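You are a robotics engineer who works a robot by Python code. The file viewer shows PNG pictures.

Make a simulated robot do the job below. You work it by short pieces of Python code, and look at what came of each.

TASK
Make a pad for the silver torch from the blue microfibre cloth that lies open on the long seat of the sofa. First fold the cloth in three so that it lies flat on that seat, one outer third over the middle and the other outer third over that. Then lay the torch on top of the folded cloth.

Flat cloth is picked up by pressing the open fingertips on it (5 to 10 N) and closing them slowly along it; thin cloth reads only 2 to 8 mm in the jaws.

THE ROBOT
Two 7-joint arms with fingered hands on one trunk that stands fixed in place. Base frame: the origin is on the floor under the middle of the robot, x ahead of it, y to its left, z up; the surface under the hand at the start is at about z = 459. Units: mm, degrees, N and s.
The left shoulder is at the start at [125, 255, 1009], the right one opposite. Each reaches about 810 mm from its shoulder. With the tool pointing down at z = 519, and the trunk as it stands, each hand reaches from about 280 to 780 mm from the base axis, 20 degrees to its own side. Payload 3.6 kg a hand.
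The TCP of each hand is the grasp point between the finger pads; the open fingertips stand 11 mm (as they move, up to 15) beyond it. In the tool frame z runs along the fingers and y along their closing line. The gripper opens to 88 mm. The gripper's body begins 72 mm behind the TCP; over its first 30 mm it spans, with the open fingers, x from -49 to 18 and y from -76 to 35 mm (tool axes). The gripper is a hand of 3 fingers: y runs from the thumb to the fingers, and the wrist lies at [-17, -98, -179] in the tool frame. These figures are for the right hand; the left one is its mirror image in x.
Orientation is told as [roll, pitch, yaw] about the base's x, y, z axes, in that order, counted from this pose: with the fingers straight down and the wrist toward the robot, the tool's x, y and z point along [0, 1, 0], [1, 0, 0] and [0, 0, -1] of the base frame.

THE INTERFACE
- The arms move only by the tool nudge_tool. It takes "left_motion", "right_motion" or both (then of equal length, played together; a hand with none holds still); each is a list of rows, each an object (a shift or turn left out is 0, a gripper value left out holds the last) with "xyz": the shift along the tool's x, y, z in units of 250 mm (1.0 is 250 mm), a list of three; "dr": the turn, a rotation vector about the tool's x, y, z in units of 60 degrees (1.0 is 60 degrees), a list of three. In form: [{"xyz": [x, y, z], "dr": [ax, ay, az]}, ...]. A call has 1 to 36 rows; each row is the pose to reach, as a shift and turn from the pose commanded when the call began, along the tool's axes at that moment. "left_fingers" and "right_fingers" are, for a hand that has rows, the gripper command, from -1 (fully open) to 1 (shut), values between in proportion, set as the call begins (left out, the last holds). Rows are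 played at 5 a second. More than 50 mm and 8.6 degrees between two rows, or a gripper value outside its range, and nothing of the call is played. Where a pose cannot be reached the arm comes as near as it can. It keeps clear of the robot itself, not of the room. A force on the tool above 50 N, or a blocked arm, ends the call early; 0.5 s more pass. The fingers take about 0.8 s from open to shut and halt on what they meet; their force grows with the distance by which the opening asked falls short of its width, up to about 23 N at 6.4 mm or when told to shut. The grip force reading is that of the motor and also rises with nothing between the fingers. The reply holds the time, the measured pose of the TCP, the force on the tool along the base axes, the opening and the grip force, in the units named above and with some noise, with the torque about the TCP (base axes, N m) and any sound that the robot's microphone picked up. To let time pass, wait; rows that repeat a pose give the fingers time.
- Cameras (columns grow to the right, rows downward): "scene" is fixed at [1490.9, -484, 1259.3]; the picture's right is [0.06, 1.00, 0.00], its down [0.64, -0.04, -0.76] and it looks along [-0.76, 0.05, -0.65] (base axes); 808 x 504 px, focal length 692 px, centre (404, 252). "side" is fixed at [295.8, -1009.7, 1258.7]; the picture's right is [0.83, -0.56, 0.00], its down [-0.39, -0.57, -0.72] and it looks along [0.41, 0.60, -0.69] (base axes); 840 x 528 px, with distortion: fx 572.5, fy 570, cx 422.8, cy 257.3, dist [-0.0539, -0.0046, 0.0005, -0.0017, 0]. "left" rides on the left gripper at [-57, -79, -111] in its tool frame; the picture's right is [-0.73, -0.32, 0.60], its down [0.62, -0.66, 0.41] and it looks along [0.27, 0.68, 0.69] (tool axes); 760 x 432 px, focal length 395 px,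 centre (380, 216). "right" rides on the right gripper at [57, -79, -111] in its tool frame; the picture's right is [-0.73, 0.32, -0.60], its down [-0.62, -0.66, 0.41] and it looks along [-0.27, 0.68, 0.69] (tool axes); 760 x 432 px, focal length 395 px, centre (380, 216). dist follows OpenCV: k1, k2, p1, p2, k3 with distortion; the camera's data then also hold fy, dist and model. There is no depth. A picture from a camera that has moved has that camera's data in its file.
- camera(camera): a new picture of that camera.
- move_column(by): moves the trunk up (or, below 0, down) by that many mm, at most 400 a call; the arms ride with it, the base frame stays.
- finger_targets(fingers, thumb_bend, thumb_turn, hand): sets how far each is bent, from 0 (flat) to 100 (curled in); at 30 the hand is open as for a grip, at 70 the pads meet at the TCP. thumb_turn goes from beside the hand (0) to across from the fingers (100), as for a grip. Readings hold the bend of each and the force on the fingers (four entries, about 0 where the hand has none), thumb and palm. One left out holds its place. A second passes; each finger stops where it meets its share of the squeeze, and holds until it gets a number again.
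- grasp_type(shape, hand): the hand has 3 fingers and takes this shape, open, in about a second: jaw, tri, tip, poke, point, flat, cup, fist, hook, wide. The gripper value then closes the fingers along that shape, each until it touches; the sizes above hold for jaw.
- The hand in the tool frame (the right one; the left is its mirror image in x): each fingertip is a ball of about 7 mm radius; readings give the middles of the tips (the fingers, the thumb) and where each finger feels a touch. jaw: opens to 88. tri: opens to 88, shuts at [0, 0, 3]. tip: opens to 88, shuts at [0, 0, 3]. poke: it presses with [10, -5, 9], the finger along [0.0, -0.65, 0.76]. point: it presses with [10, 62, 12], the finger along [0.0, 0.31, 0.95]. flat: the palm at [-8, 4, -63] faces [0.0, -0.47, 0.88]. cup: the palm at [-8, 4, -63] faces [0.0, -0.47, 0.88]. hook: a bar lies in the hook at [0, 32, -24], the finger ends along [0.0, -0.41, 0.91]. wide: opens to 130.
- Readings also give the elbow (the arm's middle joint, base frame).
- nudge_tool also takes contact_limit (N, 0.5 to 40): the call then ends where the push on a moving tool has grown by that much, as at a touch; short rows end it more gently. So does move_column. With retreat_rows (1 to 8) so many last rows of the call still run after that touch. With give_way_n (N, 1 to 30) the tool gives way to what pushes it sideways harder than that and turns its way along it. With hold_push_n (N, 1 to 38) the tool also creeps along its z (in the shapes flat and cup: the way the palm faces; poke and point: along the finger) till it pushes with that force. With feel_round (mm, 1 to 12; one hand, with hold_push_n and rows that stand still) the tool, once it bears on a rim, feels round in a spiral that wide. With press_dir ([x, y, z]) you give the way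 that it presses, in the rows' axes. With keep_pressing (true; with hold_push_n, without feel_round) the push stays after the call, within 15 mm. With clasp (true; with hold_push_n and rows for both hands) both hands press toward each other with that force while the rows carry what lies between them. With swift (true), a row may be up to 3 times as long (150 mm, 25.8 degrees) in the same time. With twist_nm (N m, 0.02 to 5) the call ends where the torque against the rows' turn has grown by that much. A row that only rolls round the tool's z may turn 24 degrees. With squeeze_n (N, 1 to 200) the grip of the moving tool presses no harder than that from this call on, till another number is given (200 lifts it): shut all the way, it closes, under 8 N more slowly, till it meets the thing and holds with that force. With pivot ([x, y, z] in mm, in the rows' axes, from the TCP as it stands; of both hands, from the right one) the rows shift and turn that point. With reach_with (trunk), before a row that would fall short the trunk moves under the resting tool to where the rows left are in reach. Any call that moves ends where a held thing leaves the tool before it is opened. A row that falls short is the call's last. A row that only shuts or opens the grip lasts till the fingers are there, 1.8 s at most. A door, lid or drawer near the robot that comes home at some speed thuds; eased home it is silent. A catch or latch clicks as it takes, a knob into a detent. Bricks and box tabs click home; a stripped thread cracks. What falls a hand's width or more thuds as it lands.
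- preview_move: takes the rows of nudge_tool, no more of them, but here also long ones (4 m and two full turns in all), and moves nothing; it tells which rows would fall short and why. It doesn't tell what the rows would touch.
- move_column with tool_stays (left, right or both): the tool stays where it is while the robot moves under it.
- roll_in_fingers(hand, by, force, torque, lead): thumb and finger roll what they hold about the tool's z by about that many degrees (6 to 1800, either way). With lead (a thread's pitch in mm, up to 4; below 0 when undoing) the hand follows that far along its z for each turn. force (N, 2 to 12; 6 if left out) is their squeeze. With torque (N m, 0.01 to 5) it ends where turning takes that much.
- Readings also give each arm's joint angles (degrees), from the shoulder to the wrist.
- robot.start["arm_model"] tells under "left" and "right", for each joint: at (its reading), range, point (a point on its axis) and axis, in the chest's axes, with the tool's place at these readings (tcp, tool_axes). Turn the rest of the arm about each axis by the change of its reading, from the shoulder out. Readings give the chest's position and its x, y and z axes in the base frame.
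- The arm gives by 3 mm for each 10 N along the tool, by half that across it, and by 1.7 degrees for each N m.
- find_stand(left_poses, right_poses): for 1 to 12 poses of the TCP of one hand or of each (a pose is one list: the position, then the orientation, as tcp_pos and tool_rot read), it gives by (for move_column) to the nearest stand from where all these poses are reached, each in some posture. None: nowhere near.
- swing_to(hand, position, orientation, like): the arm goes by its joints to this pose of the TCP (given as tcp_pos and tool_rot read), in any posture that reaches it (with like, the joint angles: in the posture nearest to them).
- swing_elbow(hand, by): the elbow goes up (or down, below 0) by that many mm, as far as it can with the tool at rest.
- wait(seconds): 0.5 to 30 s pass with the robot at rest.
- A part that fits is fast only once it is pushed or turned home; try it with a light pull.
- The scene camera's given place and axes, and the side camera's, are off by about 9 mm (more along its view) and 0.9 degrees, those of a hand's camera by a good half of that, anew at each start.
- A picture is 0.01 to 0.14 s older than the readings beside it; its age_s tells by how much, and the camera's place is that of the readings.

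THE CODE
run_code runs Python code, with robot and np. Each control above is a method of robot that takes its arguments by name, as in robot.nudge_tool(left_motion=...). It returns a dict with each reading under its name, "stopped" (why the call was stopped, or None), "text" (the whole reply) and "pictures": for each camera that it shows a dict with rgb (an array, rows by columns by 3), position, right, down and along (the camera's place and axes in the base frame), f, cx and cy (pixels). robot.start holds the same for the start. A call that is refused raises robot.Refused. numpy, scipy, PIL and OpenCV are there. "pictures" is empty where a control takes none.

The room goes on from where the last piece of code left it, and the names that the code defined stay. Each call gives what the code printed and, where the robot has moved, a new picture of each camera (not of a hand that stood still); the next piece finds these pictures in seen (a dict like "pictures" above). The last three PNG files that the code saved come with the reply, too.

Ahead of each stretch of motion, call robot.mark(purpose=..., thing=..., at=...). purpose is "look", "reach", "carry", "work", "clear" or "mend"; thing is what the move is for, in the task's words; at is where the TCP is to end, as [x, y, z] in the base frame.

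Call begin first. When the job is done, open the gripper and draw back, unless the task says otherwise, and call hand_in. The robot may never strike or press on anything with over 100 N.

Request:
begin()

```text
The code runs in /workdir/runs/start0.
time: 0.0
left_tcp_pos: [546.2, -4.4, 814.7]
left_tool_rot: [0.1, 0.0, 0.1]
left_wrist_force: [0.1, -1.1, 0.6]
left_moment: [-0.01, -0.01, 0.02]
left_gripper_width: 87.5
left_grip_force: 0.0
left_shape: jaw
left_bend: [30.0, 30.0, 97.0]
left_finger forces: [0.0, 0.1, 0.0, 0.0, 0.0, 0.0]
left_fingertips: [[-9.2, 51.3, 2.7], [10.0, 51.0, 3.0], [-0.3, -51.2, 1.5]]
left_joint angles: [51.7, -14.4, -36.2, 107.9, -13.7, -114.9, 31.1]
left_elbow: [317.3, 161.1, 780.2]
right_tcp_pos: [390.8, -439.0, 706.9]
right_tool_rot: [0.0, 0.2, 0.0]
right_wrist_force: [-0.1, 0.1, 0.0]
right_moment: [0.02, -0.01, -0.01]
right_gripper_width: 87.7
right_grip_force: 0.0
right_shape: jaw
right_bend: [30.0, 30.0, 97.0]
right_finger forces: [0.1, 0.0, 0.0, 0.1, 0.0, 0.1]
right_fingertips: [[9.7, 50.7, 2.1], [-9.4, 51.1, 3.6], [-0.1, -50.8, 1.4]]
right_joint angles: [-23.8, 44.2, 36.6, 134.8, 49.7, -68.2, 11.6]
right_elbow: [7.5, -488.2, 831.7]
trunk travel left (down, up): [-156.0, 601.0]
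chest position: [109.2, -1.8, 1013.4]
chest axes: [[0.9609, 0.0006, -0.2768], [-0.0002, 1.0, 0.0014], [0.2768, -0.0013, 0.9609]]
at 0 s; pictures: scene, right, left, side
```

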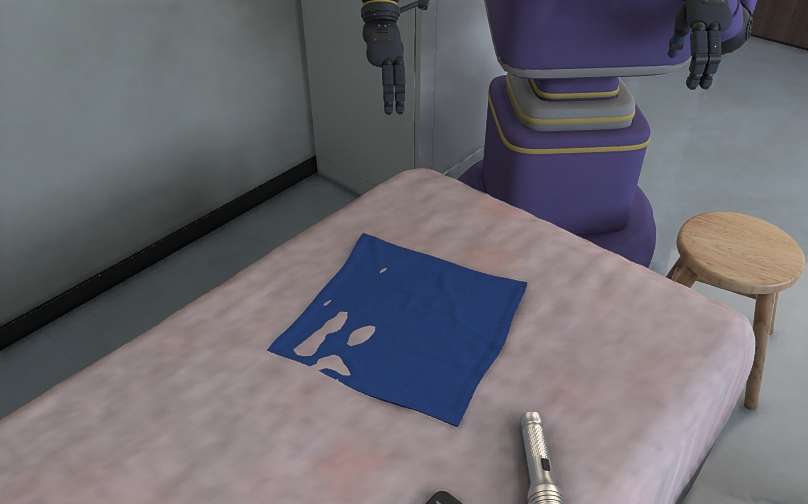

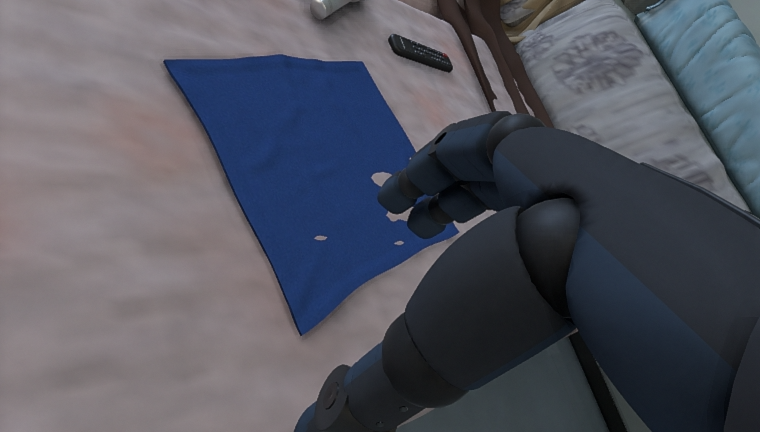

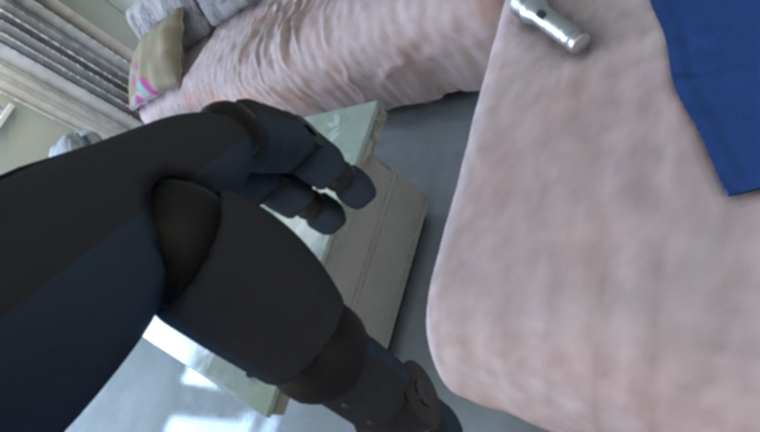

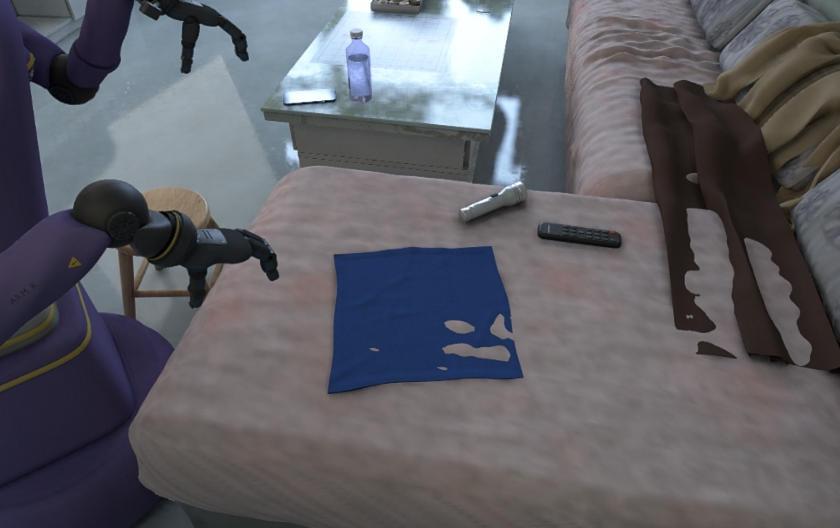

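```python
import numpy as np, cv2
from PIL import Image
S=robot.start
print(S.keys())
for k,v in S['pictures'].items():
    print(k,{a:(b if a!='rgb' else b.shape) for a,b in v.items()})
print(S['arm_model'])
P0=S['pictures']
for k in P0:
    Image.fromarray(P0[k]['rgb']).save(f'start_{k}.png')
def crop(p,box,s,name):
    im=Image.fromarray(p['rgb']).crop(box); im=im.resize((im.width*s,im.height*s),Image.BICUBIC); im.save(name)
crop(P0['scene'],(250,210,600,504),3,'a.png')
crop(P0['side'],(310,170,640,410),3,'b.png')
```

```text
dict_keys(['stopped', 'text', 'time', 'left_tcp_pos', 'left_tool_rot', 'left_wrist_force', 'left_moment', 'left_gripper_width', 'left_grip_force', 'left_shape', 'left_bend', 'left_finger forces', 'left_fingertips', 'left_joint angles', 'left_elbow', 'right_tcp_pos', 'right_tool_rot', 'right_wrist_force', 'right_moment', 'right_gripper_width', 'right_grip_force', 'right_shape', 'right_bend', 'right_finger forces', 'right_fingertips', 'right_joint angles', 'right_elbow', 'trunk travel left (down, up)', 'chest position', 'chest axes', 'pictures', 'arm_model'])
scene {'position': array([1490.9, -484. , 1259.3]), 'right': array([0.0622, 0.9981, 0.    ]), 'down': array([ 0.6439, -0.0401, -0.7641]), 'along': array([-0.7626,  0.0475, -0.6452]), 'f': 692.4, 'cx': 404.0, 'cy': 252.0, 'age_s': 0.063, 'rgb': (504, 808, 3)}
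right {'position': array([ 311.9, -380.4,  819.3]), 'right': array([ 0.3192, -0.7345,  0.5989]), 'down': array([-0.6651, -0.6239, -0.4104]), 'along': array([ 0.6751, -0.2673, -0.6877]), 'f': 395.3, 'cx': 380.0, 'cy': 216.0, 'age_s': 0.024, 'rgb': (432, 760, 3)}
left {'position': array([466.6, -61.9, 927.6]), 'right': array([-0.3181, -0.7351, -0.5986]), 'down': array([-0.6654,  0.623 , -0.4114]), 'along': array([ 0.6753,  0.2674, -0.6873]), 'f': 395.3, 'cx': 380.0, 'cy': 216.0, 'age_s': 0.041, 'rgb': (432, 760, 3)}
side {'position': array([  295.8, -1009.7,  1258.7]), 'right': array([ 0.8261, -0.5636,  0.    ]), 'down': array([-0.3888, -0.57  , -0.7239]), 'along': array([ 0.4079,  0.598 , -0.69  ]), 'f': 572.5, 'cx': 422.8, 'cy': 257.3, 'fy': 570.0, 'dist': array([-0.0539, -0.0046,  0.0005, -0.0017,  0.    ]), 'model': 'radial', 'age_s': 0.067, 'rgb': (528, 840, 3)}
{'left': {'at': [51.72, -14.42, -36.23, 107.94, -13.67, -114.9, 31.09], 'range': [[-66.0, 170.0], [-23.0, 147.0], [-147.0, 147.0], [2.0, 144.0], [-164.0, 164.0], [-115.0, 115.0], [-172.0, 172.0]], 'point': [[16.4, 188.0, 0.0], [16.4, 256.0, -0.1], [87.8, 232.6, -56.0], [265.4, 161.3, -165.2], [301.8, 106.2, -94.6], [326.9, 14.8, 76.7], [370.9, 14.8, 43.8]], 'axis': [[-0.0004, -1.0, 0.0013], [0.6168, 0.0008, 0.7871], [-0.7622, 0.2501, 0.597], [-0.5229, -0.7815, -0.3403], [-0.1282, 0.4668, -0.875], [-0.309, -0.8572, -0.412], [-0.8009, 0.0008, 0.5988]], 'slides': [False, False, False, False, False, False, False], 'tcp': [470.8, -2.1, -67.7], 'tool_axes': [[-0.0003, 1.0, -0.0018], [0.9602, 0.0008, 0.2792], [0.2792, -0.0016, -0.9602]]}, 'right': {'at': [-23.82, 44.24, 36.65, 134.8, 49.71, -68.2, 11.65], 'range': [[-66.0, 170.0], [-23.0, 147.0], [-147.0, 147.0], [2.0, 144.0], [-164.0, 164.0], [-115.0, 115.0], [-172.0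, 172.0]], 'point': [[16.3, -185.2, 0.5], [16.2, -253.2, 0.6], [-10.7, -318.6, -60.8], [-47.1, -483.6, -202.2], [43.1, -489.5, -168.0], [208.1, -452.6, -69.1], [252.1, -452.7, -102.1]], 'axis': [[-0.0004, -1.0, 0.0013], [-0.9162, 0.0009, 0.4007], [-0.2873, -0.6984, -0.6555], [-0.3229, -0.5737, 0.7528], [0.8424, 0.1884, 0.5049], [0.1203, -0.979, 0.1646], [0.8005, -0.0023, -0.5993]], 'slides': [False, False, False, False, False, False, False], 'tcp': [351.9, -436.3, -213.7], 'tool_axes': [[0.0007, 1.0, -0.003], [0.9604, 0.0002, 0.2787], [0.2787, -0.003, -0.9604]]}}
at 0 s; pictures: start_side.png, a.png, b.png
```

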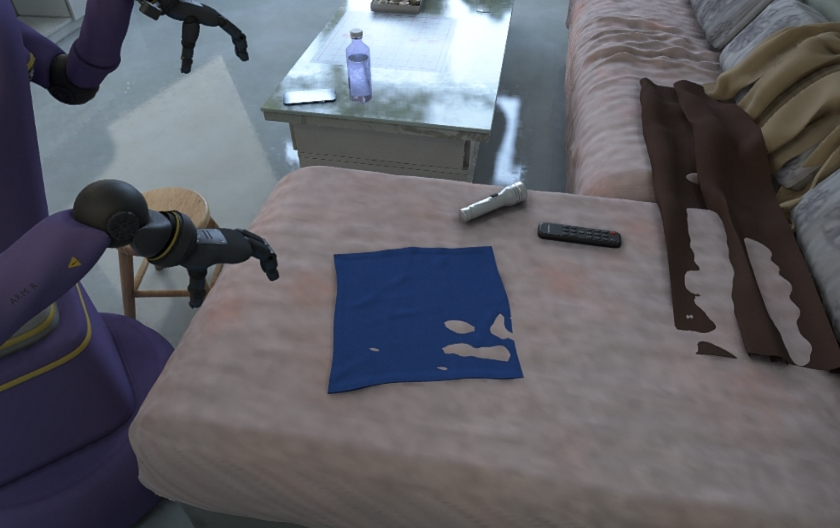

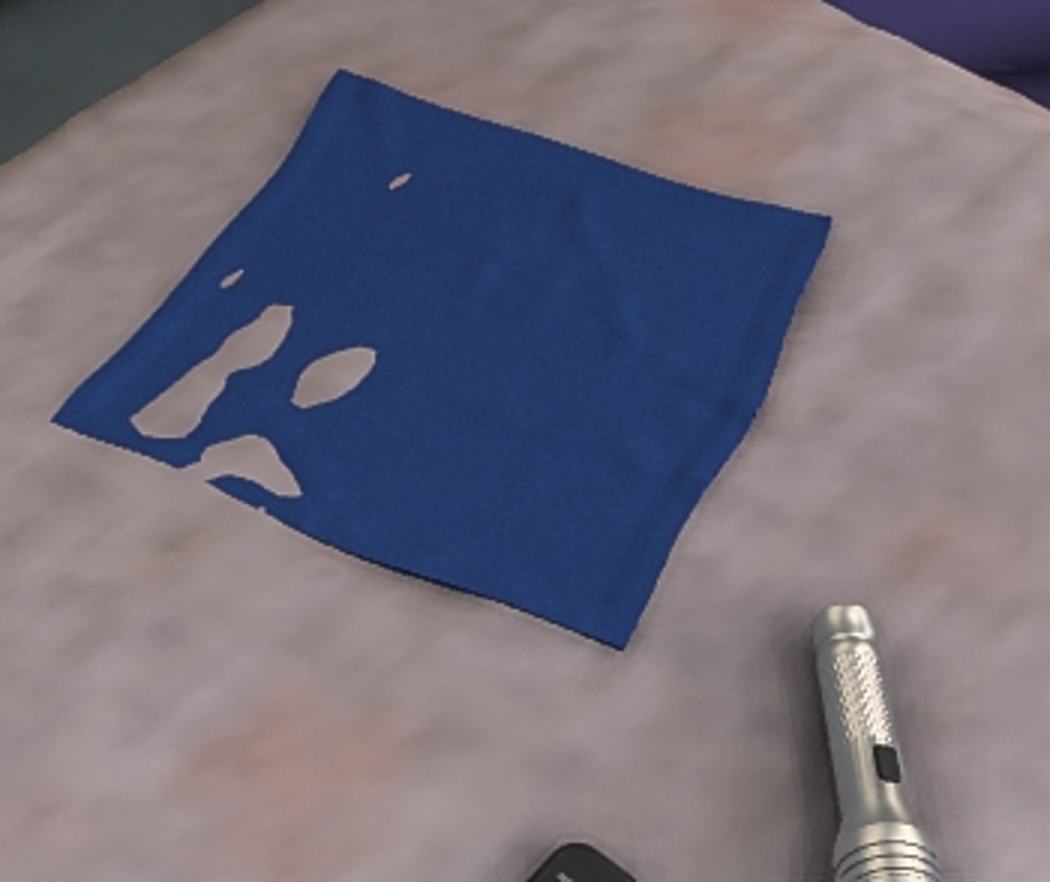

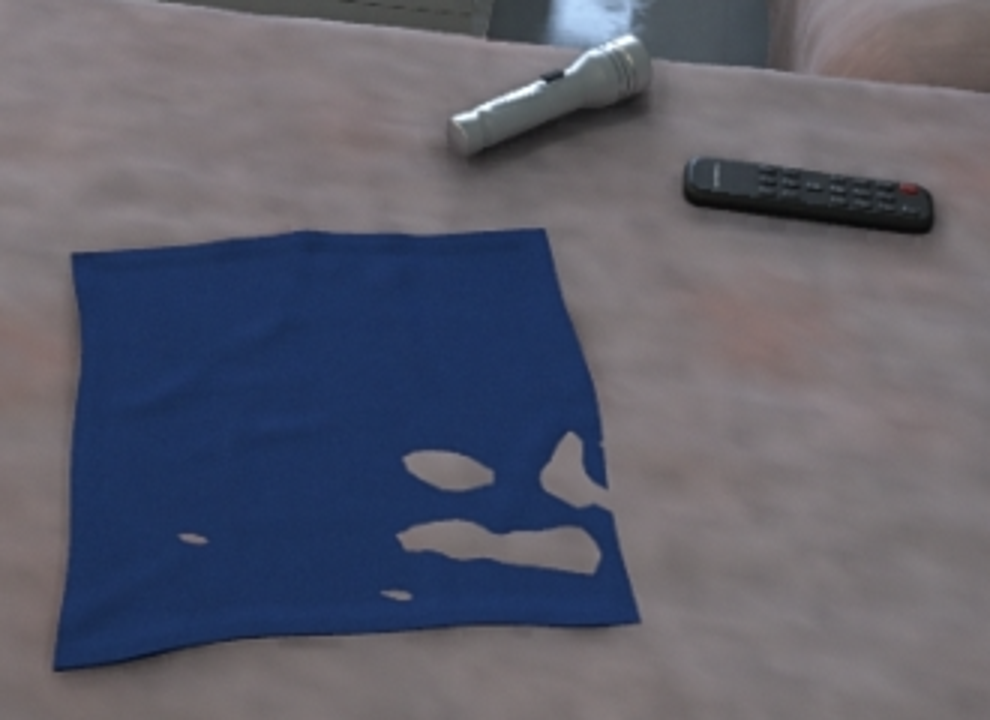

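```python
def ray(p,u,v):
    fy=p.get('fy',p['f'])
    if 'dist' in p:
        K=np.array([[p['f'],0,p['cx']],[0,fy,p['cy']],[0,0,1.]])
        x,y=cv2.undistortPoints(np.array([[[u,v]]],float),K,np.array(p['dist']))[0,0]
    else:
        x,y=(u-p['cx'])/p['f'],(v-p['cy'])/fy
    d=np.array(p['along'])+x*np.array(p['right'])+y*np.array(p['down'])
    return np.array(p['position'],float),d/np.linalg.norm(d)
def onz(p,u,v,z):
    o,d=ray(p,u,v); return o+d*(z-o[2])/d[2]
def tri(obs):
    A=np.zeros((3,3));b=np.zeros(3);rs=[]
    for p,u,v in obs:
        o,d=ray(p,u,v);M=np.eye(3)-np.outer(d,d);A+=M;b+=M@o;rs.append((o,d))
    X=np.linalg.solve(A,b)
    return X,[round(float(np.linalg.norm(np.cross(X-o,d))),1) for o,d in rs]
def proj(p,X):
    X=np.atleast_2d(X)-p['position']
    c=np.stack([X@p['right'],X@p['down'],X@p['along']],1)
    x,y=c[:,0]/c[:,2],c[:,1]/c[:,2]
    if 'dist' in p:
        k1,k2,p1,p2,k3=p['dist'];r2=x*x+y*y;f=1+k1*r2+k2*r2**2+k3*r2**3
        x,y=x*f+2*p1*x*y+p2*(r2+2*x*x),y*f+p1*(r2+2*y*y)+2*p2*x*y
    return np.stack([p['cx']+p['f']*x,p['cy']+p.get('fy',p['f'])*y],1)
np.set_printoptions(precision=1,suppress=True)
sc,sd,rt,lf=P0['scene'],P0['side'],P0['right'],P0['left']
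obs={
'nearR':[(sc,250+340/3,210+69/3),(sd,310+54/3,170+670/3),(rt,301.5,335.5)],
'nearL':[(sc,250+832/3,210+217/3),(sd,310+72/3,170+253/3),(rt,164,60),(lf,729,195)],
'farL':[(sc,250+624/3,210+651/3),(sd,310+545/3,170+228/3),(rt,362.5,61.5)],
'farR':[(sc,250+51/3,210+420/3),(sd,310+640/3,170+623/3),(rt,458,233)],
'tail':[(sc,250+843/3,210+620/3),(sd,310+460/3,170+135/3),(rt,318,8),(lf,581,44)],
}
for k,o in obs.items():
    print(k,tri(o))
    for p,u,v in o: print('    ',onz(p,u,v,461 if k!='tail' else 475))
print('head',onz(sd,310+640/3,170+62/3,484))
print('remote',onz(sd,310+690/3,170+180/3,470),onz(sd,310+930/3,170+205/3,470))
for u,v in [(420,169),(750,330),(690,504),(0,420)]: print(onz(sc,u,v,455))
```

```text
nearR (array([ 468.6, -497. ,  452.7]), [5.8, 8.7, 6.6])
     [ 488.4 -496.8  461. ]
     [ 459.9 -496.9  461. ]
     [ 470.  -499.8  461. ]
nearL (array([ 630.6, -219.1,  461.7]), [7.0, 11.1, 2.2, 5.3])
     [ 640.1 -221.1  461. ]
     [ 623.3 -209.4  461. ]
     [ 632.5 -220.7  461. ]
     [ 634.6 -224.   461. ]
farL (array([ 913.8, -371. ,  454.2]), [5.0, 7.5, 4.4])
     [ 924.3 -374.3  461. ]
     [ 904.  -370.4  461. ]
     [ 907.7 -374.5  461. ]
farR (array([ 751.8, -650.9,  450.8]), [3.9, 5.4, 4.4])
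     [ 766.3 -649.   461. ]
     [ 741.5 -652.6  461. ]
     [ 744.8 -648.3  461. ]
tail (array([ 914.5, -270.7,  470. ]), [4.8, 7.0, 0.9, 4.0])
     [ 923.7 -274.4  475. ]
     [ 906.  -270.1  475. ]
     [ 905.3 -273.2  475. ]
     [ 913.9 -272.1  475. ]
head [1062.8 -285.7  484. ]
remote [1013.6 -396.3  470. ] [1134.6 -510.5  470. ]
[ 272.9 -374.5  455. ]
[766.1 111.8 455. ]
[1053.1  -96.2  455. ]
[  868.6 -1011.4   455. ]
at 0 s; pictures: none, as the robot has not moved
```

```python
A=np.array([470,-498.]);B=np.array([632,-220.]);C=np.array([912,-372.]);D=np.array([750,-650.])
u=((D-A)+(C-B));u/=np.linalg.norm(u);v=np.array([-u[1],u[0]]);ctr=(A+B+C+D)/4
print(u*100,v*100,ctr,np.degrees(np.arctan2(u[1],u[0])))
def fs(hand,pose):
    try:
        r=robot.find_stand(**{hand+'_poses':[list(map(float,pose))]})
        return r['text']
    except robot.Refused as e: return 'REF '+str(e)
r=robot.find_stand(right_poses=[[950,-275,475,0,0,0]]);print(r)
for name,p in dict(A=A,B=B,C=C,D=D,AB=(A+B)/2,BC=(B+C)/2,CD=(C+D)/2,AD=(A+D)/2).items():
    for h in ['left','right']:
        for yaw in [-29,61,-119]:
            print(name,h,yaw,fs(h,[p[0],p[1],470,0,0,yaw]).replace('\n',' | ')[:150])
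```

```text
[ 87.9 -47.7] [47.7 87.9] [ 691. -435.] -28.495638618244982
{'stopped': None, 'text': 'by: None', 'by': None, 'pictures': {}}
A left -29 by: None
A left 61 by: None
A left -119 by: None
A right -29 by: 0.0
A right 61 by: -100.0
A right -119 by: -100.0
B left -29 by: None
B left 61 by: None
B left -119 by: None
B right -29 by: -100.0
B right 61 by: -100.0
B right -119 by: -100.0
C left -29 by: None
C left 61 by: None
C left -119 by: None
C right -29 by: None
C right 61 by: None
C right -119 by: None
D left -29 by: None
D left 61 by: None
D left -119 by: None
D right -29 by: None
D right 61 by: None
D right -119 by: None
AB left -29 by: None
AB left 61 by: None
AB left -119 by: None
AB right -29 by: -100.0
AB right 61 by: -100.0
AB right -119 by: -100.0
BC left -29 by: None
BC left 61 by: None
BC left -119 by: None
BC right -29 by: -100.0
BC right 61 by: None
BC right -119 by: None
CD left -29 by: None
CD left 61 by: None
CD left -119 by: None
CD right -29 by: None
CD right 61 by: None
CD right -119 by: None
AD left -29 by: None
AD left 61 by: None
AD left -119 by: None
AD right -29 by: -100.0
AD right 61 by: None
AD right -119 by: None
at 0 s; pictures: scene, side
```

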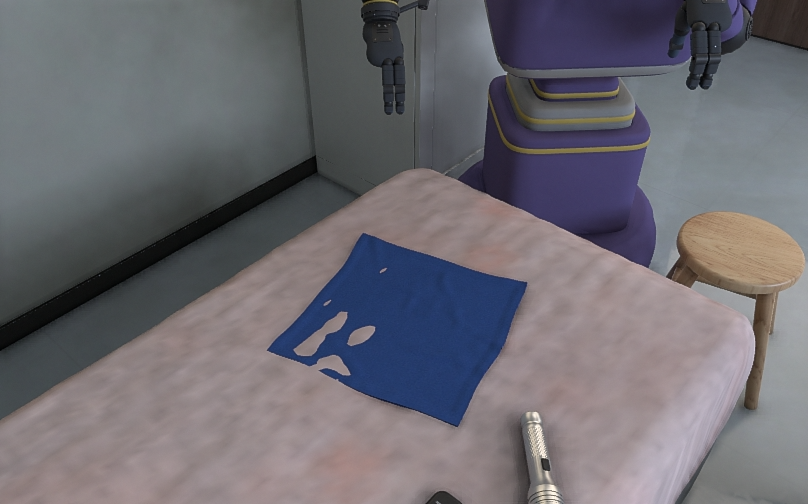

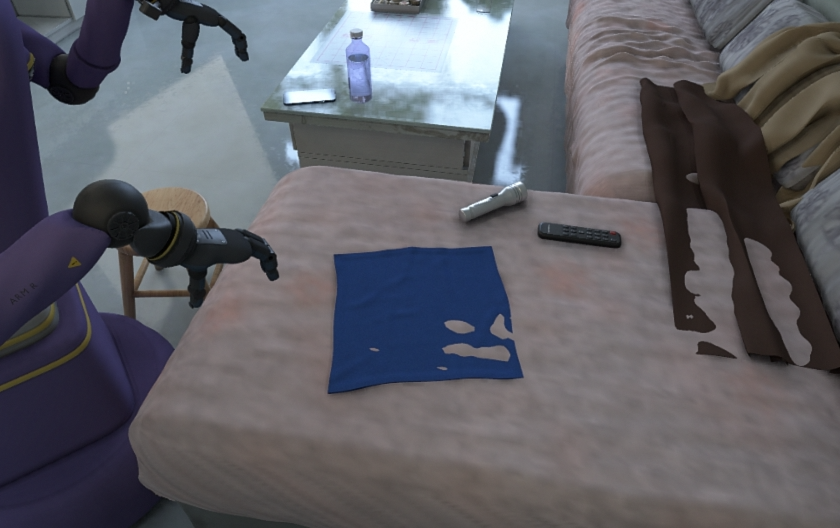

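```python
import time
def fb(hand,*poses):
    return robot.find_stand(**{hand+'_poses':[list(map(float,p)) for p in poses]})['by']
t=time.time()
for pitch in [0,-10,-20,-30,-40,-50]:
    print(pitch,[(x,fb('right',[x,-275,478,0,pitch,0])) for x in [850,900,930,960,990,1020]])
print(time.time()-t)
```

```text
0 [(850, None), (900, None), (930, None), (960, None), (990, None), (1020, None)]
-10 [(850, None), (900, None), (930, None), (960, None), (990, None), (1020, None)]
-20 [(850, None), (900, None), (930, None), (960, None), (990, None), (1020, None)]
-30 [(850, None), (900, None), (930, None), (960, None), (990, None), (1020, None)]
-40 [(850, None), (900, None), (930, None), (960, None), (990, None), (1020, None)]
-50 [(850, None), (900, None), (930, None), (960, None), (990, None), (1020, None)]
6.526501178741455
at 0 s; pictures: scene, side
```

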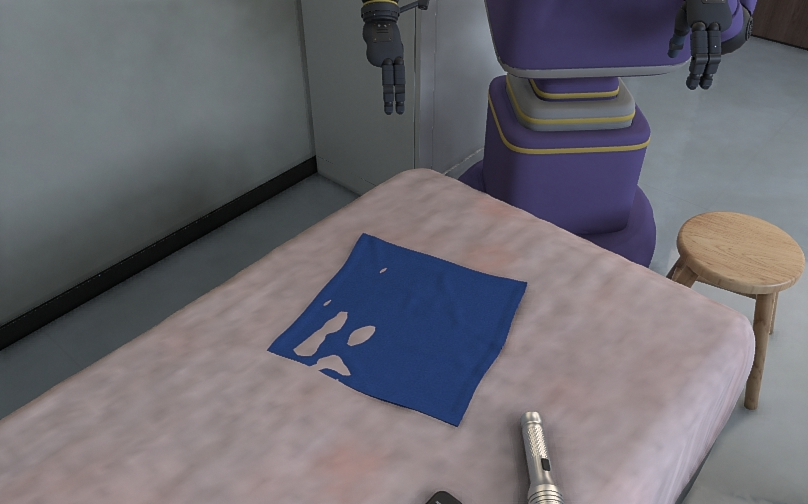

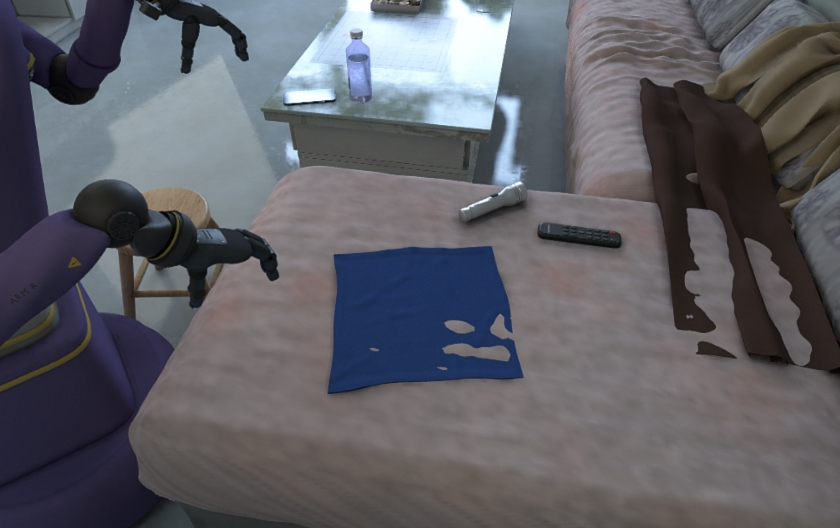

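```python
from scipy.spatial.transform import Rotation as Rot
R0=np.array([[0,1,0],[1,0,0],[0,0,-1.]]).T
def rpy2R(r): return Rot.from_euler('xyz',r,degrees=True).as_matrix()@R0
def R2rpy(R): return Rot.from_matrix(R@R0.T).as_euler('xyz',degrees=True)
def row(p0,R0_,p,R):
    return {'xyz':list(map(float,R0_.T@(np.array(p)-p0)/250)),'dr':list(map(float,Rot.from_matrix(R0_.T@R).as_rotvec(degrees=True)/60))}
p0=np.array(S['right_tcp_pos']);Rr=rpy2R(S['right_tool_rot'])
for tgt,rp in [([950,-275,480],[0,-30,0]),([950,-275,480],[0,0,0]),([950,-275,480],[0,-60,0]),([800,-275,480],[0,0,0])]:
    r=robot.preview_move(right_motion=[row(p0,Rr,tgt,rpy2R(rp))]); print(r['text'],'\n')
for pitch in [0,-20,-40]:
    print(pitch,[(x,fb('right',[x,-275,478,0,pitch,0])) for x in [700,750,780,800,820,840]])
```

```text
right hand would fall short: row 1 (row 1: the arm is stretched; short by 192.0 mm and 9.0 degrees; no clear posture reaches the last pose from here; with reach_with the robot looks for a place from which the rows are in reach)
right fingertips at the last pose, as now bent (base frame): [[995.0, -264.0, 507.0], [995.0, -284.0, 507.0], [906.0, -274.0, 457.0]] 

right hand would fall short: row 1 (row 1: the arm is stretched; short by 217.0 mm and 0.0 degrees; no clear posture reaches the last pose from here; with reach_with the robot looks for a place from which the rows are in reach)
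right fingertips at the last pose, as now bent (base frame): [[1000.0, -264.0, 481.0], [1000.0, -284.0, 481.0], [898.0, -274.0, 483.0]] 

right hand would fall short: row 1 (row 1: the arm is stretched; short by 198.0 mm and 19.0 degrees; no clear posture reaches the last pose from here; with reach_with the robot looks for a place from which the rows are in reach)
right fingertips at the last pose, as now bent (base frame): [[977.0, -264.0, 526.0], [977.0, -284.0, 526.0], [925.0, -274.0, 439.0]] 

right hand would fall short: row 1 (row 1: the arm is stretched; short by 77.0 mm and 0.0 degrees; the last pose is in reach with the trunk moved by -150.0 mm; with reach_with the robot looks for a place from which the rows are in reach)
right fingertips at the last pose, as now bent (base frame): [[850.0, -264.0, 480.0], [850.0, -284.0, 480.0], [748.0, -274.0, 482.0]] 

0 [(700, -100.0), (750, -100.0), (780, -100.0), (800, None), (820, None), (840, None)]
-20 [(700, -100.0), (750, -100.0), (780, -100.0), (800, -100.0), (820, None), (840, None)]
-40 [(700, -100.0), (750, -100.0), (780, -100.0), (800, -100.0), (820, None), (840, None)]
at 0 s; pictures: scene, side
```

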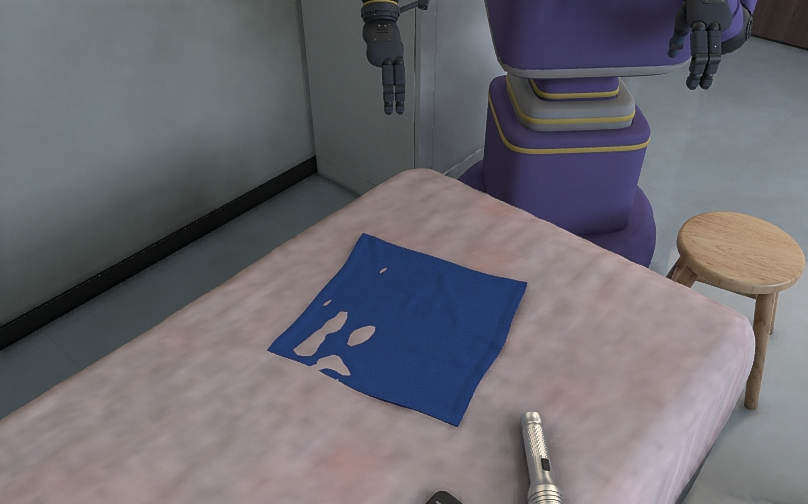

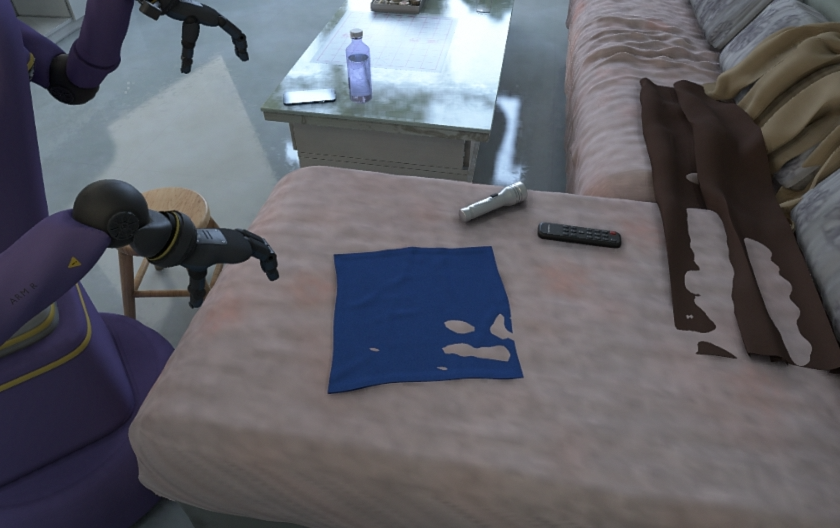

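```python
def pv(tgt,rp):
    r=robot.preview_move(right_motion=[row(p0,Rr,tgt,rpy2R(rp))]); return r['text'].split('\n')[0]
for pitch in [0,-20,-35]:
    for x in [820,840,860,880,900,920,940]:
        print(pitch,x,pv([x,-275,480],[0,pitch,0])[45:200])
```

```text
0 820 e arm is stretched; short by 97.0 mm and 0.0 degrees; the last pose is in reach with the trunk moved by -150.0 mm; with reach_with the robot looks for a pl
0 840 e arm is stretched; short by 114.0 mm and 0.0 degrees; the last pose is in reach with the trunk moved by -150.0 mm; with reach_with the robot looks for a p
0 860 e arm is stretched; short by 132.0 mm and 0.0 degrees; the last pose is in reach with the trunk moved by -150.0 mm; with reach_with the robot looks for a p
0 880 e arm is stretched; short by 151.0 mm and 0.0 degrees; no clear posture reaches the last pose from here; with reach_with the robot looks for a place from w
0 900 e arm is stretched; short by 170.0 mm and 0.0 degrees; no clear posture reaches the last pose from here; with reach_with the robot looks for a place from w
0 920 e arm is stretched; short by 188.0 mm and 0.0 degrees; no clear posture reaches the last pose from here; with reach_with the robot looks for a place from w
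0 940 e arm is stretched; short by 207.0 mm and 0.0 degrees; no clear posture reaches the last pose from here; with reach_with the robot looks for a place from w
-20 820 e arm is stretched; short by 76.0 mm and 3.0 degrees; the last pose is in reach with the trunk moved by -150.0 mm; with reach_with the robot looks for a pl
-20 840 e arm is stretched; short by 94.0 mm and 4.0 degrees; the last pose is in reach with the trunk moved by -150.0 mm; with reach_with the robot looks for a pl
-20 860 e arm is stretched; short by 110.0 mm and 4.0 degrees; the last pose is in reach with the trunk moved by -150.0 mm; with reach_with the robot looks for a p
-20 880 e arm is stretched; short by 129.0 mm and 4.0 degrees; the last pose is in reach with the trunk moved by -150.0 mm; with reach_with the robot looks for a p
-20 900 e arm is stretched; short by 148.0 mm and 5.0 degrees; the last pose is in reach with the trunk moved by -150.0 mm; with reach_with the robot looks for a p
-20 920 e arm is stretched; short by 167.0 mm and 6.0 degrees; no clear posture reaches the last pose from here; with reach_with the robot looks for a place from w
-20 940 e arm is stretched; short by 185.0 mm and 6.0 degrees; no clear posture reaches the last pose from here; with reach_with the robot looks for a place from w
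-35 820 e arm is stretched; short by 75.0 mm and 5.0 degrees; the last pose is in reach with the trunk moved by -150.0 mm; with reach_with the robot looks for a pl
-35 840 e arm is stretched; short by 92.0 mm and 6.0 degrees; the last pose is in reach with the trunk moved by -150.0 mm; with reach_with the robot looks for a pl
-35 860 e arm is stretched; short by 108.0 mm and 6.0 degrees; the last pose is in reach with the trunk moved by -150.0 mm; with reach_with the robot looks for a p
-35 880 e arm is stretched; short by 126.0 mm and 8.0 degrees; the last pose is in reach with the trunk moved by -150.0 mm; with reach_with the robot looks for a p
-35 900 e arm is stretched; short by 143.0 mm and 9.0 degrees; the last pose is in reach with the trunk moved by -150.0 mm; with reach_with the robot looks for a p
-35 920 e arm is stretched; short by 161.0 mm and 10.0 degrees; no clear posture reaches the last pose from here; with reach_with the robot looks for a place from 
-35 940 e arm is stretched; short by 183.0 mm and 10.0 degrees; no clear posture reaches the last pose from here; with reach_with the robot looks for a place from
at 0 s; pictures: scene, side
```

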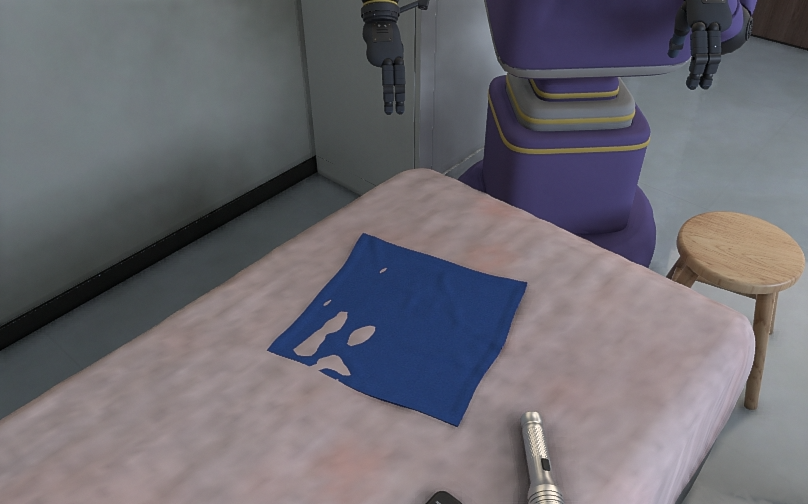

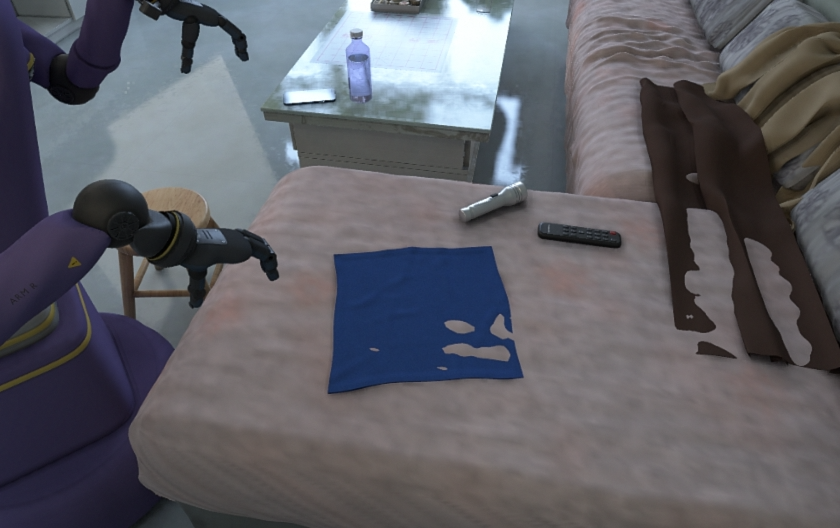

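```python
from scipy.spatial.transform import Slerp
from scipy.optimize import least_squares
AM=S['arm_model']['right']
def fk_chest(q,AM=AM):
    T=np.eye(4);pts=[]
    for i in range(7):
        p=np.array(AM['point'][i]);a=np.array(AM['axis'][i]);a=a/np.linalg.norm(a)
        pts.append((T@np.r_[p,1])[:3])
        Rm=Rot.from_rotvec(a*np.radians(q[i]-AM['at'][i])).as_matrix()
        M=np.eye(4);M[:3,:3]=Rm;M[:3,3]=p-Rm@p;T=T@M
    return (T@np.r_[AM['tcp'],1])[:3],T[:3,:3]@np.array(AM['tool_axes']).T,np.array(pts)
def fk(q,st):
    Cp=np.array(st['chest position']);Cr=np.array(st['chest axes']).T
    p,R,pts=fk_chest(q);return Cp+Cr@p,Cr@R,Cp+pts@Cr.T
print(fk(S['right_joint angles'],S))
last=S; LOG=[]; VIEWS=[(dict(P0),S)]
def cur(): return np.array(last['right_tcp_pos'],float),rpy2R(last['right_tool_rot'])
def show(r):
    print('t',r['time'],'stop',r['stopped'],'pos',r['right_tcp_pos'],'rot',r['right_tool_rot'],'F',r['right_wrist_force'],'M',r['right_moment'],'w',r['right_gripper_width'],'gf',r['right_grip_force'])
    print('   bend',r['right_bend'],'ff',r['right_finger forces'],'tips',r['right_fingertips'],'q',r['right_joint angles'])
def done(r,quiet=False):
    global last
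    last=r;LOG.append(r)
    if not quiet: show(r)
    return r
def path(way,start=None,step=35,astep=7,ease=True,n=None):
    """smooth path through waypoints [(p,R)], list of poses"""
    from scipy.interpolate import PchipInterpolator,CubicSpline
    p0,R0_=start if start is not None else cur()
    Ps=np.array([p0]+[np.array(w[0],float) for w in way]);Rs=Rot.from_matrix([R0_]+[w[1] for w in way])
    d=[max(np.linalg.norm(Ps[i+1]-Ps[i])/step,np.degrees((Rs[i].inv()*Rs[i+1]).magnitude())/astep,1e-3) for i in range(len(way))]
    t=np.r_[0,np.cumsum(d)]
    f=PchipInterpolator(t,Ps);sl=Slerp(t,Rs)
    N=n or max(2,int(np.ceil(t[-1]))+(2 if ease else 0))
    if ease and N>=4:
        w=np.ones(N);w[0]=w[-1]=0.35;w[1]=w[-2]=0.8
    else: w=np.ones(N)
    ts=np.clip(np.cumsum(w)/w.sum()*t[-1],0,t[-1])
    return [(f(x),sl(x).as_matrix()) for x in ts]
def rows(poses,start=None):
    p0,R0_=start if start is not None else cur()
    return [row(p0,R0_,p,R) for p,R in poses]
def go(way,step=35,astep=7,start=None,n=None,**kw):
    return done(robot.nudge_tool(right_motion=rows(path(way,start,step,astep,n=n),start),**kw))
def prev(way,step=35,astep=7,start=None):
    print(robot.preview_move(right_motion=rows(path(way,start,step,astep),start))['text'])
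YAW=-28.5
prev([([690,-435,720],rpy2R([0,0,YAW]))])
m=(C+D)/2
for ins in [10,20,30]:
    for pitch in [0,-4,-8]:
        print(ins,pitch,pv([*(m-ins*u),467],[0,pitch,YAW])[45:170])
print('stool',tri([(sc,741,250),(sd,172,212)]))
```

```text
(array([ 388.2, -437.4,  709.8]), array([[-0.,  1.,  0.],
       [ 1.,  0., -0.],
       [-0.,  0., -1.]]), array([[ 125. , -187. , 1009.1],
       [ 125. , -255. , 1009.1],
       [  82.1, -320.3,  957.4],
       [   8. , -485. ,  831.3],
       [ 104.2, -490.9,  839.1],
       [ 290.1, -454.1,  888.5],
       [ 323.2, -454.1,  844.6]]))
every row is in reach
right fingertips at the last pose, as now bent (base frame): [[738.0, -449.0, 720.0], [729.0, -467.0, 720.0], [644.0, -409.0, 722.0]]
10 0 e arm is stretched; short by 136.0 mm and 8.0 degrees; no clear posture reaches the last pose from here; with reach_with the 
10 -4 e arm is stretched; short by 131.0 mm and 8.0 degrees; the last pose is in reach with the trunk moved by -150.0 mm; with reac
10 -8 e arm is stretched; short by 125.0 mm and 7.0 degrees; the last pose is in reach with the trunk moved by -150.0 mm; with reac
20 0 e arm is stretched; short by 127.0 mm and 8.0 degrees; the last pose is in reach with the trunk moved by -150.0 mm; with reac
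20 -4 e arm is stretched; short by 122.0 mm and 7.0 degrees; the last pose is in reach with the trunk moved by -150.0 mm; with reac
20 -8 e arm is stretched; short by 117.0 mm and 7.0 degrees; the last pose is in reach with the trunk moved by -150.0 mm; with reac
30 0 e arm is stretched; short by 118.0 mm and 7.0 degrees; the last pose is in reach with the trunk moved by -150.0 mm; with reac
30 -4 e arm is stretched; short by 113.0 mm and 7.0 degrees; the last pose is in reach with the trunk moved by -150.0 mm; with reac
30 -8 e arm is stretched; short by 108.0 mm and 7.0 degrees; the last pose is in reach with the trunk moved by -150.0 mm; with reac
stool (array([407.3, 306.2, 318.2]), [7.9, 7.9])
at 0 s; pictures: scene, side
```

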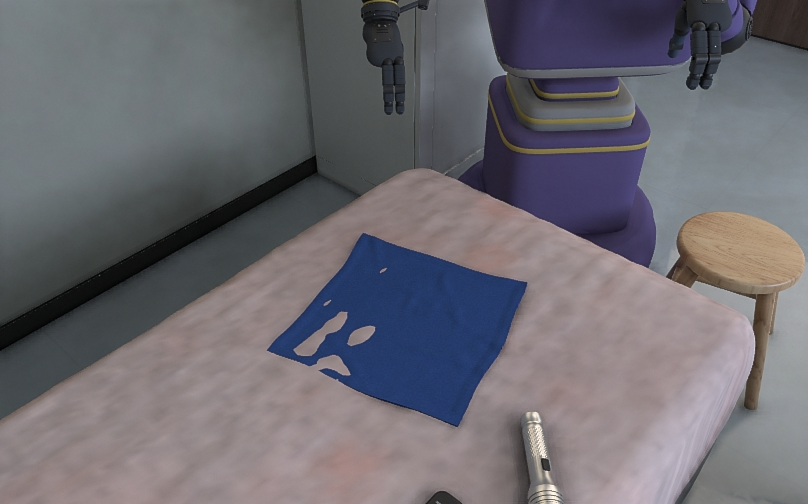

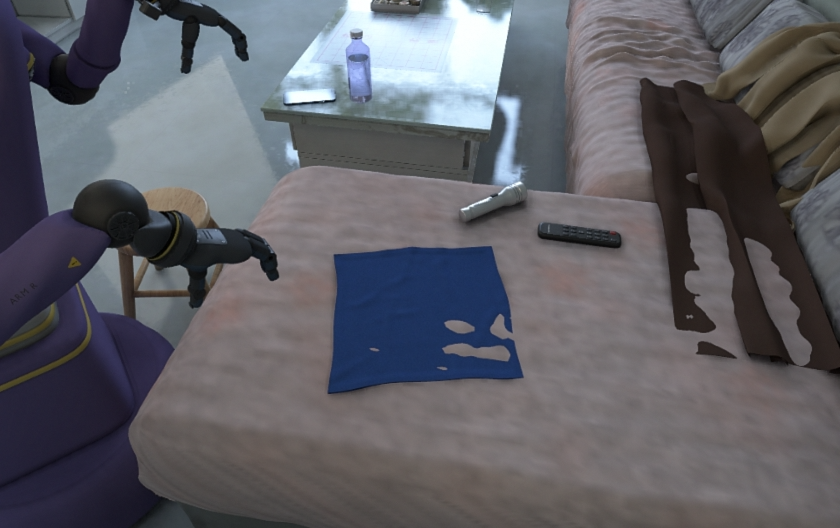

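```python
robot.mark(purpose='reach',thing='far edge of the blue microfibre cloth',at=[812,-501,467])
r=go([([690,-435,725],rpy2R([0,0,YAW]))],step=42,right_fingers=0.2)
VIEWS.append(({'right':robot.camera(camera='right')['pictures']['right']},r))
r=done(robot.move_column(by=-156)); print(r['text'])
```

```text
t 3.2 stop None pos [688.8, -434.3, 726.9] rot [0.2, -0.2, -28.3] F [0.0, -0.3, 0.5] M [-0.02, 0.03, 0.04] w 34.2 gf 0.0
   bend [54.0, 53.0, 100.0] ff [0.0, 0.0, 0.1, 0.0, 0.0, 0.0] tips [[9.8, 25.3, 4.1], [-10.1, 24.7, 3.6], [0.5, -25.9, 3.2]] q [55.7, 35.2, -18.0, 80.0, 19.7, -80.2, 35.3]
t 5.7 stop None pos [687.8, -433.7, 573.2] rot [-0.1, -0.2, -28.4] F [0.6, -0.6, 0.2] M [0.01, 0.02, -0.01] w 34.2 gf 0.1
   bend [54.0, 53.0, 100.0] ff [0.0, 0.1, 0.0, 0.0, 0.1, 0.1] tips [[9.8, 25.3, 4.1], [-10.1, 24.7, 3.6], [0.5, -25.9, 3.2]] q [52.3, 33.3, -2.0, 101.4, 15.7, -90.8, 31.1]
time: 5.7
left_tcp_pos: [564.6, -3.6, 595.5]
left_tool_rot: [0.0, 9.4, 0.0]
left_wrist_force: [0.5, 0.1, -0.4]
left_moment: [0.01, -0.03, 0.02]
left_gripper_width: 87.5
left_grip_force: 0.1
left_shape: jaw
left_bend: [30.0, 30.0, 97.0]
left_finger forces: [0.0, 0.0, 0.1, 0.1, 0.0, 0.0]
left_fingertips: [[-9.2, 51.3, 2.7], [10.0, 51.0, 3.0], [-0.3, -51.2, 1.5]]
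left_joint angles: [49.2, -19.6, -34.7, 112.1, -22.5, -115.6, 24.2]
left_elbow: [326.6, 133.6, 589.0]
right_tcp_pos: [687.8, -433.7, 573.2]
right_tool_rot: [-0.1, -0.2, -28.4]
right_wrist_force: [0.6, -0.6, 0.2]
right_moment: [0.01, 0.02, -0.01]
right_gripper_width: 34.2
right_grip_force: 0.1
right_shape: jaw
right_bend: [54.0, 53.0, 100.0]
right_finger forces: [0.0, 0.1, 0.0, 0.0, 0.1, 0.1]
right_fingertips: [[9.8, 25.3, 4.1], [-10.1, 24.7, 3.6], [0.5, -25.9, 3.2]]
right_joint angles: [52.3, 33.3, -2.0, 101.4, 15.7, -90.8, 31.1]
right_elbow: [332.1, -423.2, 623.2]
trunk travel left (down, up): [0.0, 757.0]
chest position: [186.3, -1.0, 857.4]
chest axes: [[0.8784, 0.0006, -0.478], [0.0, 1.0, 0.0013], [0.478, -0.0011, 0.8784]]
the left hand was carried 19.0 mm aside
at 6 s; pictures: scene, right, left, side
```

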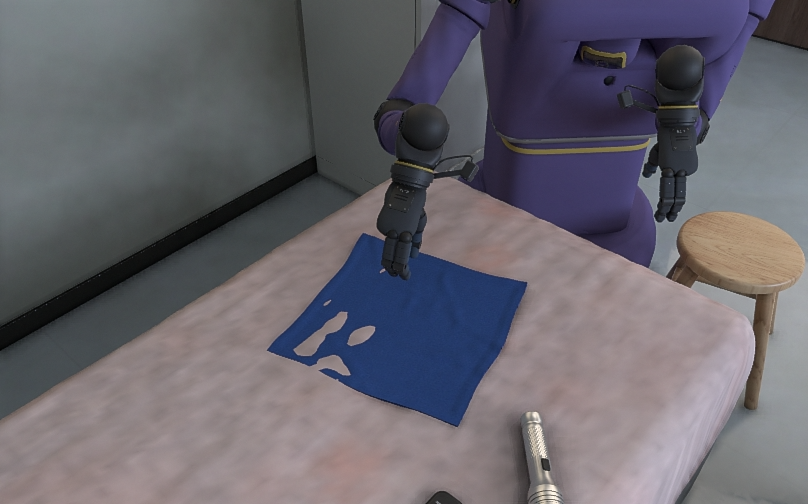

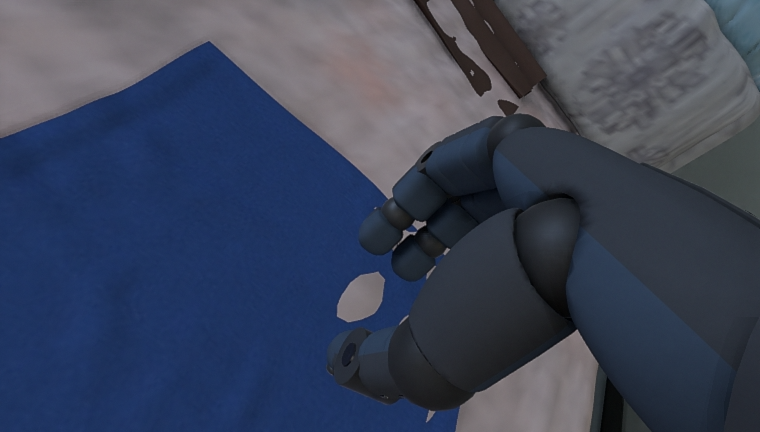

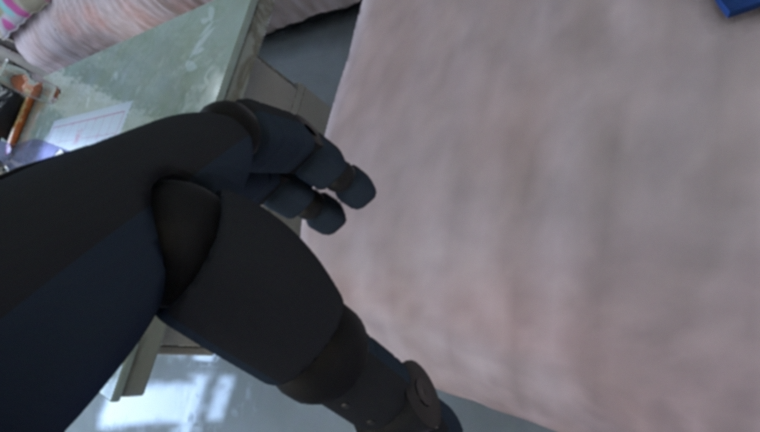

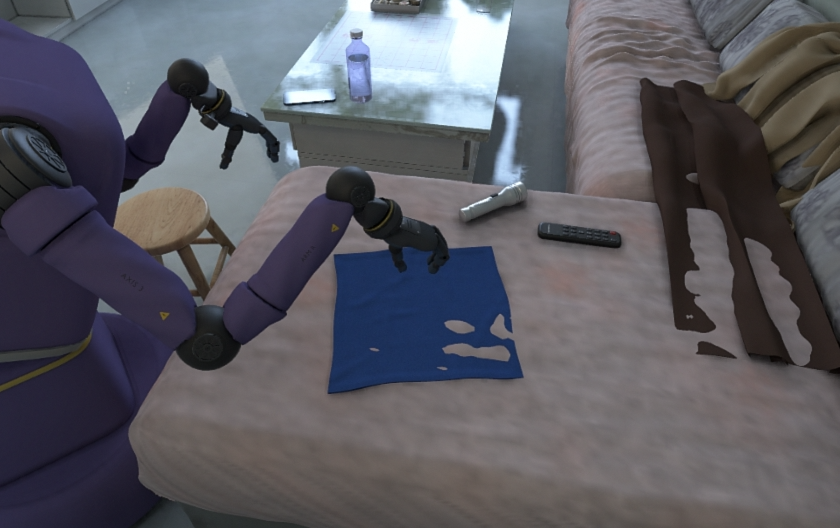

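```python
VIEWS.append((dict(seen),last))
Image.fromarray(VIEWS[1][0]['right']['rgb']).save('a.png')
def pv(tgt,rp):
    p0,Rr=cur();R=rpy2R(rp) if np.ndim(rp)==1 else rp
    r=robot.preview_move(right_motion=[row(p0,Rr,tgt,R)]); return r['text'].split('\n')[0]
print(fk(last['right_joint angles'],last))
for pitch in [0,-20,-35,-45]:
    for x in [860,900,920,940,960]:
        print(pitch,x,pv([x,-272,478],[0,pitch,0])[:120])
lo,hi=np.array(AM['range']).T
def wd(q): 
    p,R,pts=fk_chest(q);return np.linalg.norm(pts[5]-pts[1])
for e in [2,5,10,15,20,30,40,60]:
    q=np.array(AM['at']);q[3]=e;print(e,wd(q))
```

```text
(array([ 684.7, -432.9,  578. ]), array([[ 0.5,  0.9,  0. ],
       [ 0.9, -0.5, -0. ],
       [-0. ,  0. , -1. ]]), array([[ 200.9, -186.2,  849.8],
       [ 200.8, -254.2,  849.8],
       [ 232.6, -305.6,  778.2],
       [ 333.6, -424.6,  622.7],
       [ 425.7, -427.5,  652.1],
       [ 589.4, -400.6,  756.2],
       [ 618.8, -416.4,  712.5]]))
0 860 every row is in reach
0 900 right hand would fall short: row 1 (row 1: the arm is stretched; short by 38.0 mm and 4.0 degrees; no clear posture reac
0 920 right hand would fall short: row 1 (row 1: the arm is stretched; short by 61.0 mm and 6.0 degrees; no clear posture reac
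0 940 right hand would fall short: row 1 (row 1: the arm is stretched; short by 82.0 mm and 7.0 degrees; no clear posture reac
0 960 right hand would fall short: row 1 (row 1: the arm is stretched; short by 103.0 mm and 9.0 degrees; no clear posture rea
-20 860 every row is in reach
-20 900 every row is in reach
-20 920 right hand would fall short: row 1 (row 1: the arm is stretched; short by 17.0 mm and 2.0 degrees; no clear posture reac
-20 940 right hand would fall short: row 1 (row 1: the arm is stretched; short by 39.0 mm and 4.0 degrees; no clear posture reac
-20 960 right hand would fall short: row 1 (row 1: the arm is stretched; short by 64.0 mm and 7.0 degrees; no clear posture reac
-35 860 every row is in reach
-35 900 every row is in reach
-35 920 right hand would fall short: row 1 (row 1: the arm is stretched; short by 6.0 mm and 1.0 degrees; no clear posture reach
-35 940 right hand would fall short: row 1 (row 1: the arm is stretched; short by 27.0 mm and 4.0 degrees; no clear posture reac
-35 960 right hand would fall short: row 1 (row 1: the arm is stretched; short by 48.0 mm and 7.0 degrees; no clear posture reac
-45 860 every row is in reach
-45 900 every row is in reach
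-45 920 right hand would fall short: row 1 (row 1: the arm is stretched; short by 10.0 mm and 2.0 degrees; no clear posture reac
-45 940 right hand would fall short: row 1 (row 1: the arm is stretched; short by 29.0 mm and 5.0 degrees; no clear posture reac
-45 960 right hand would fall short: row 1 (row 1: the arm is stretched; short by 46.0 mm and 7.0 degrees; no clear posture reac
2 600.9749059142698
5 602.0243938428639
10 602.8578793937262
15 602.5455969341515
20 601.0881437249238
30 594.7510605341815
40 583.8950958079558
60 548.9927177999577
at 6 s; pictures: scene, side, a.png
```

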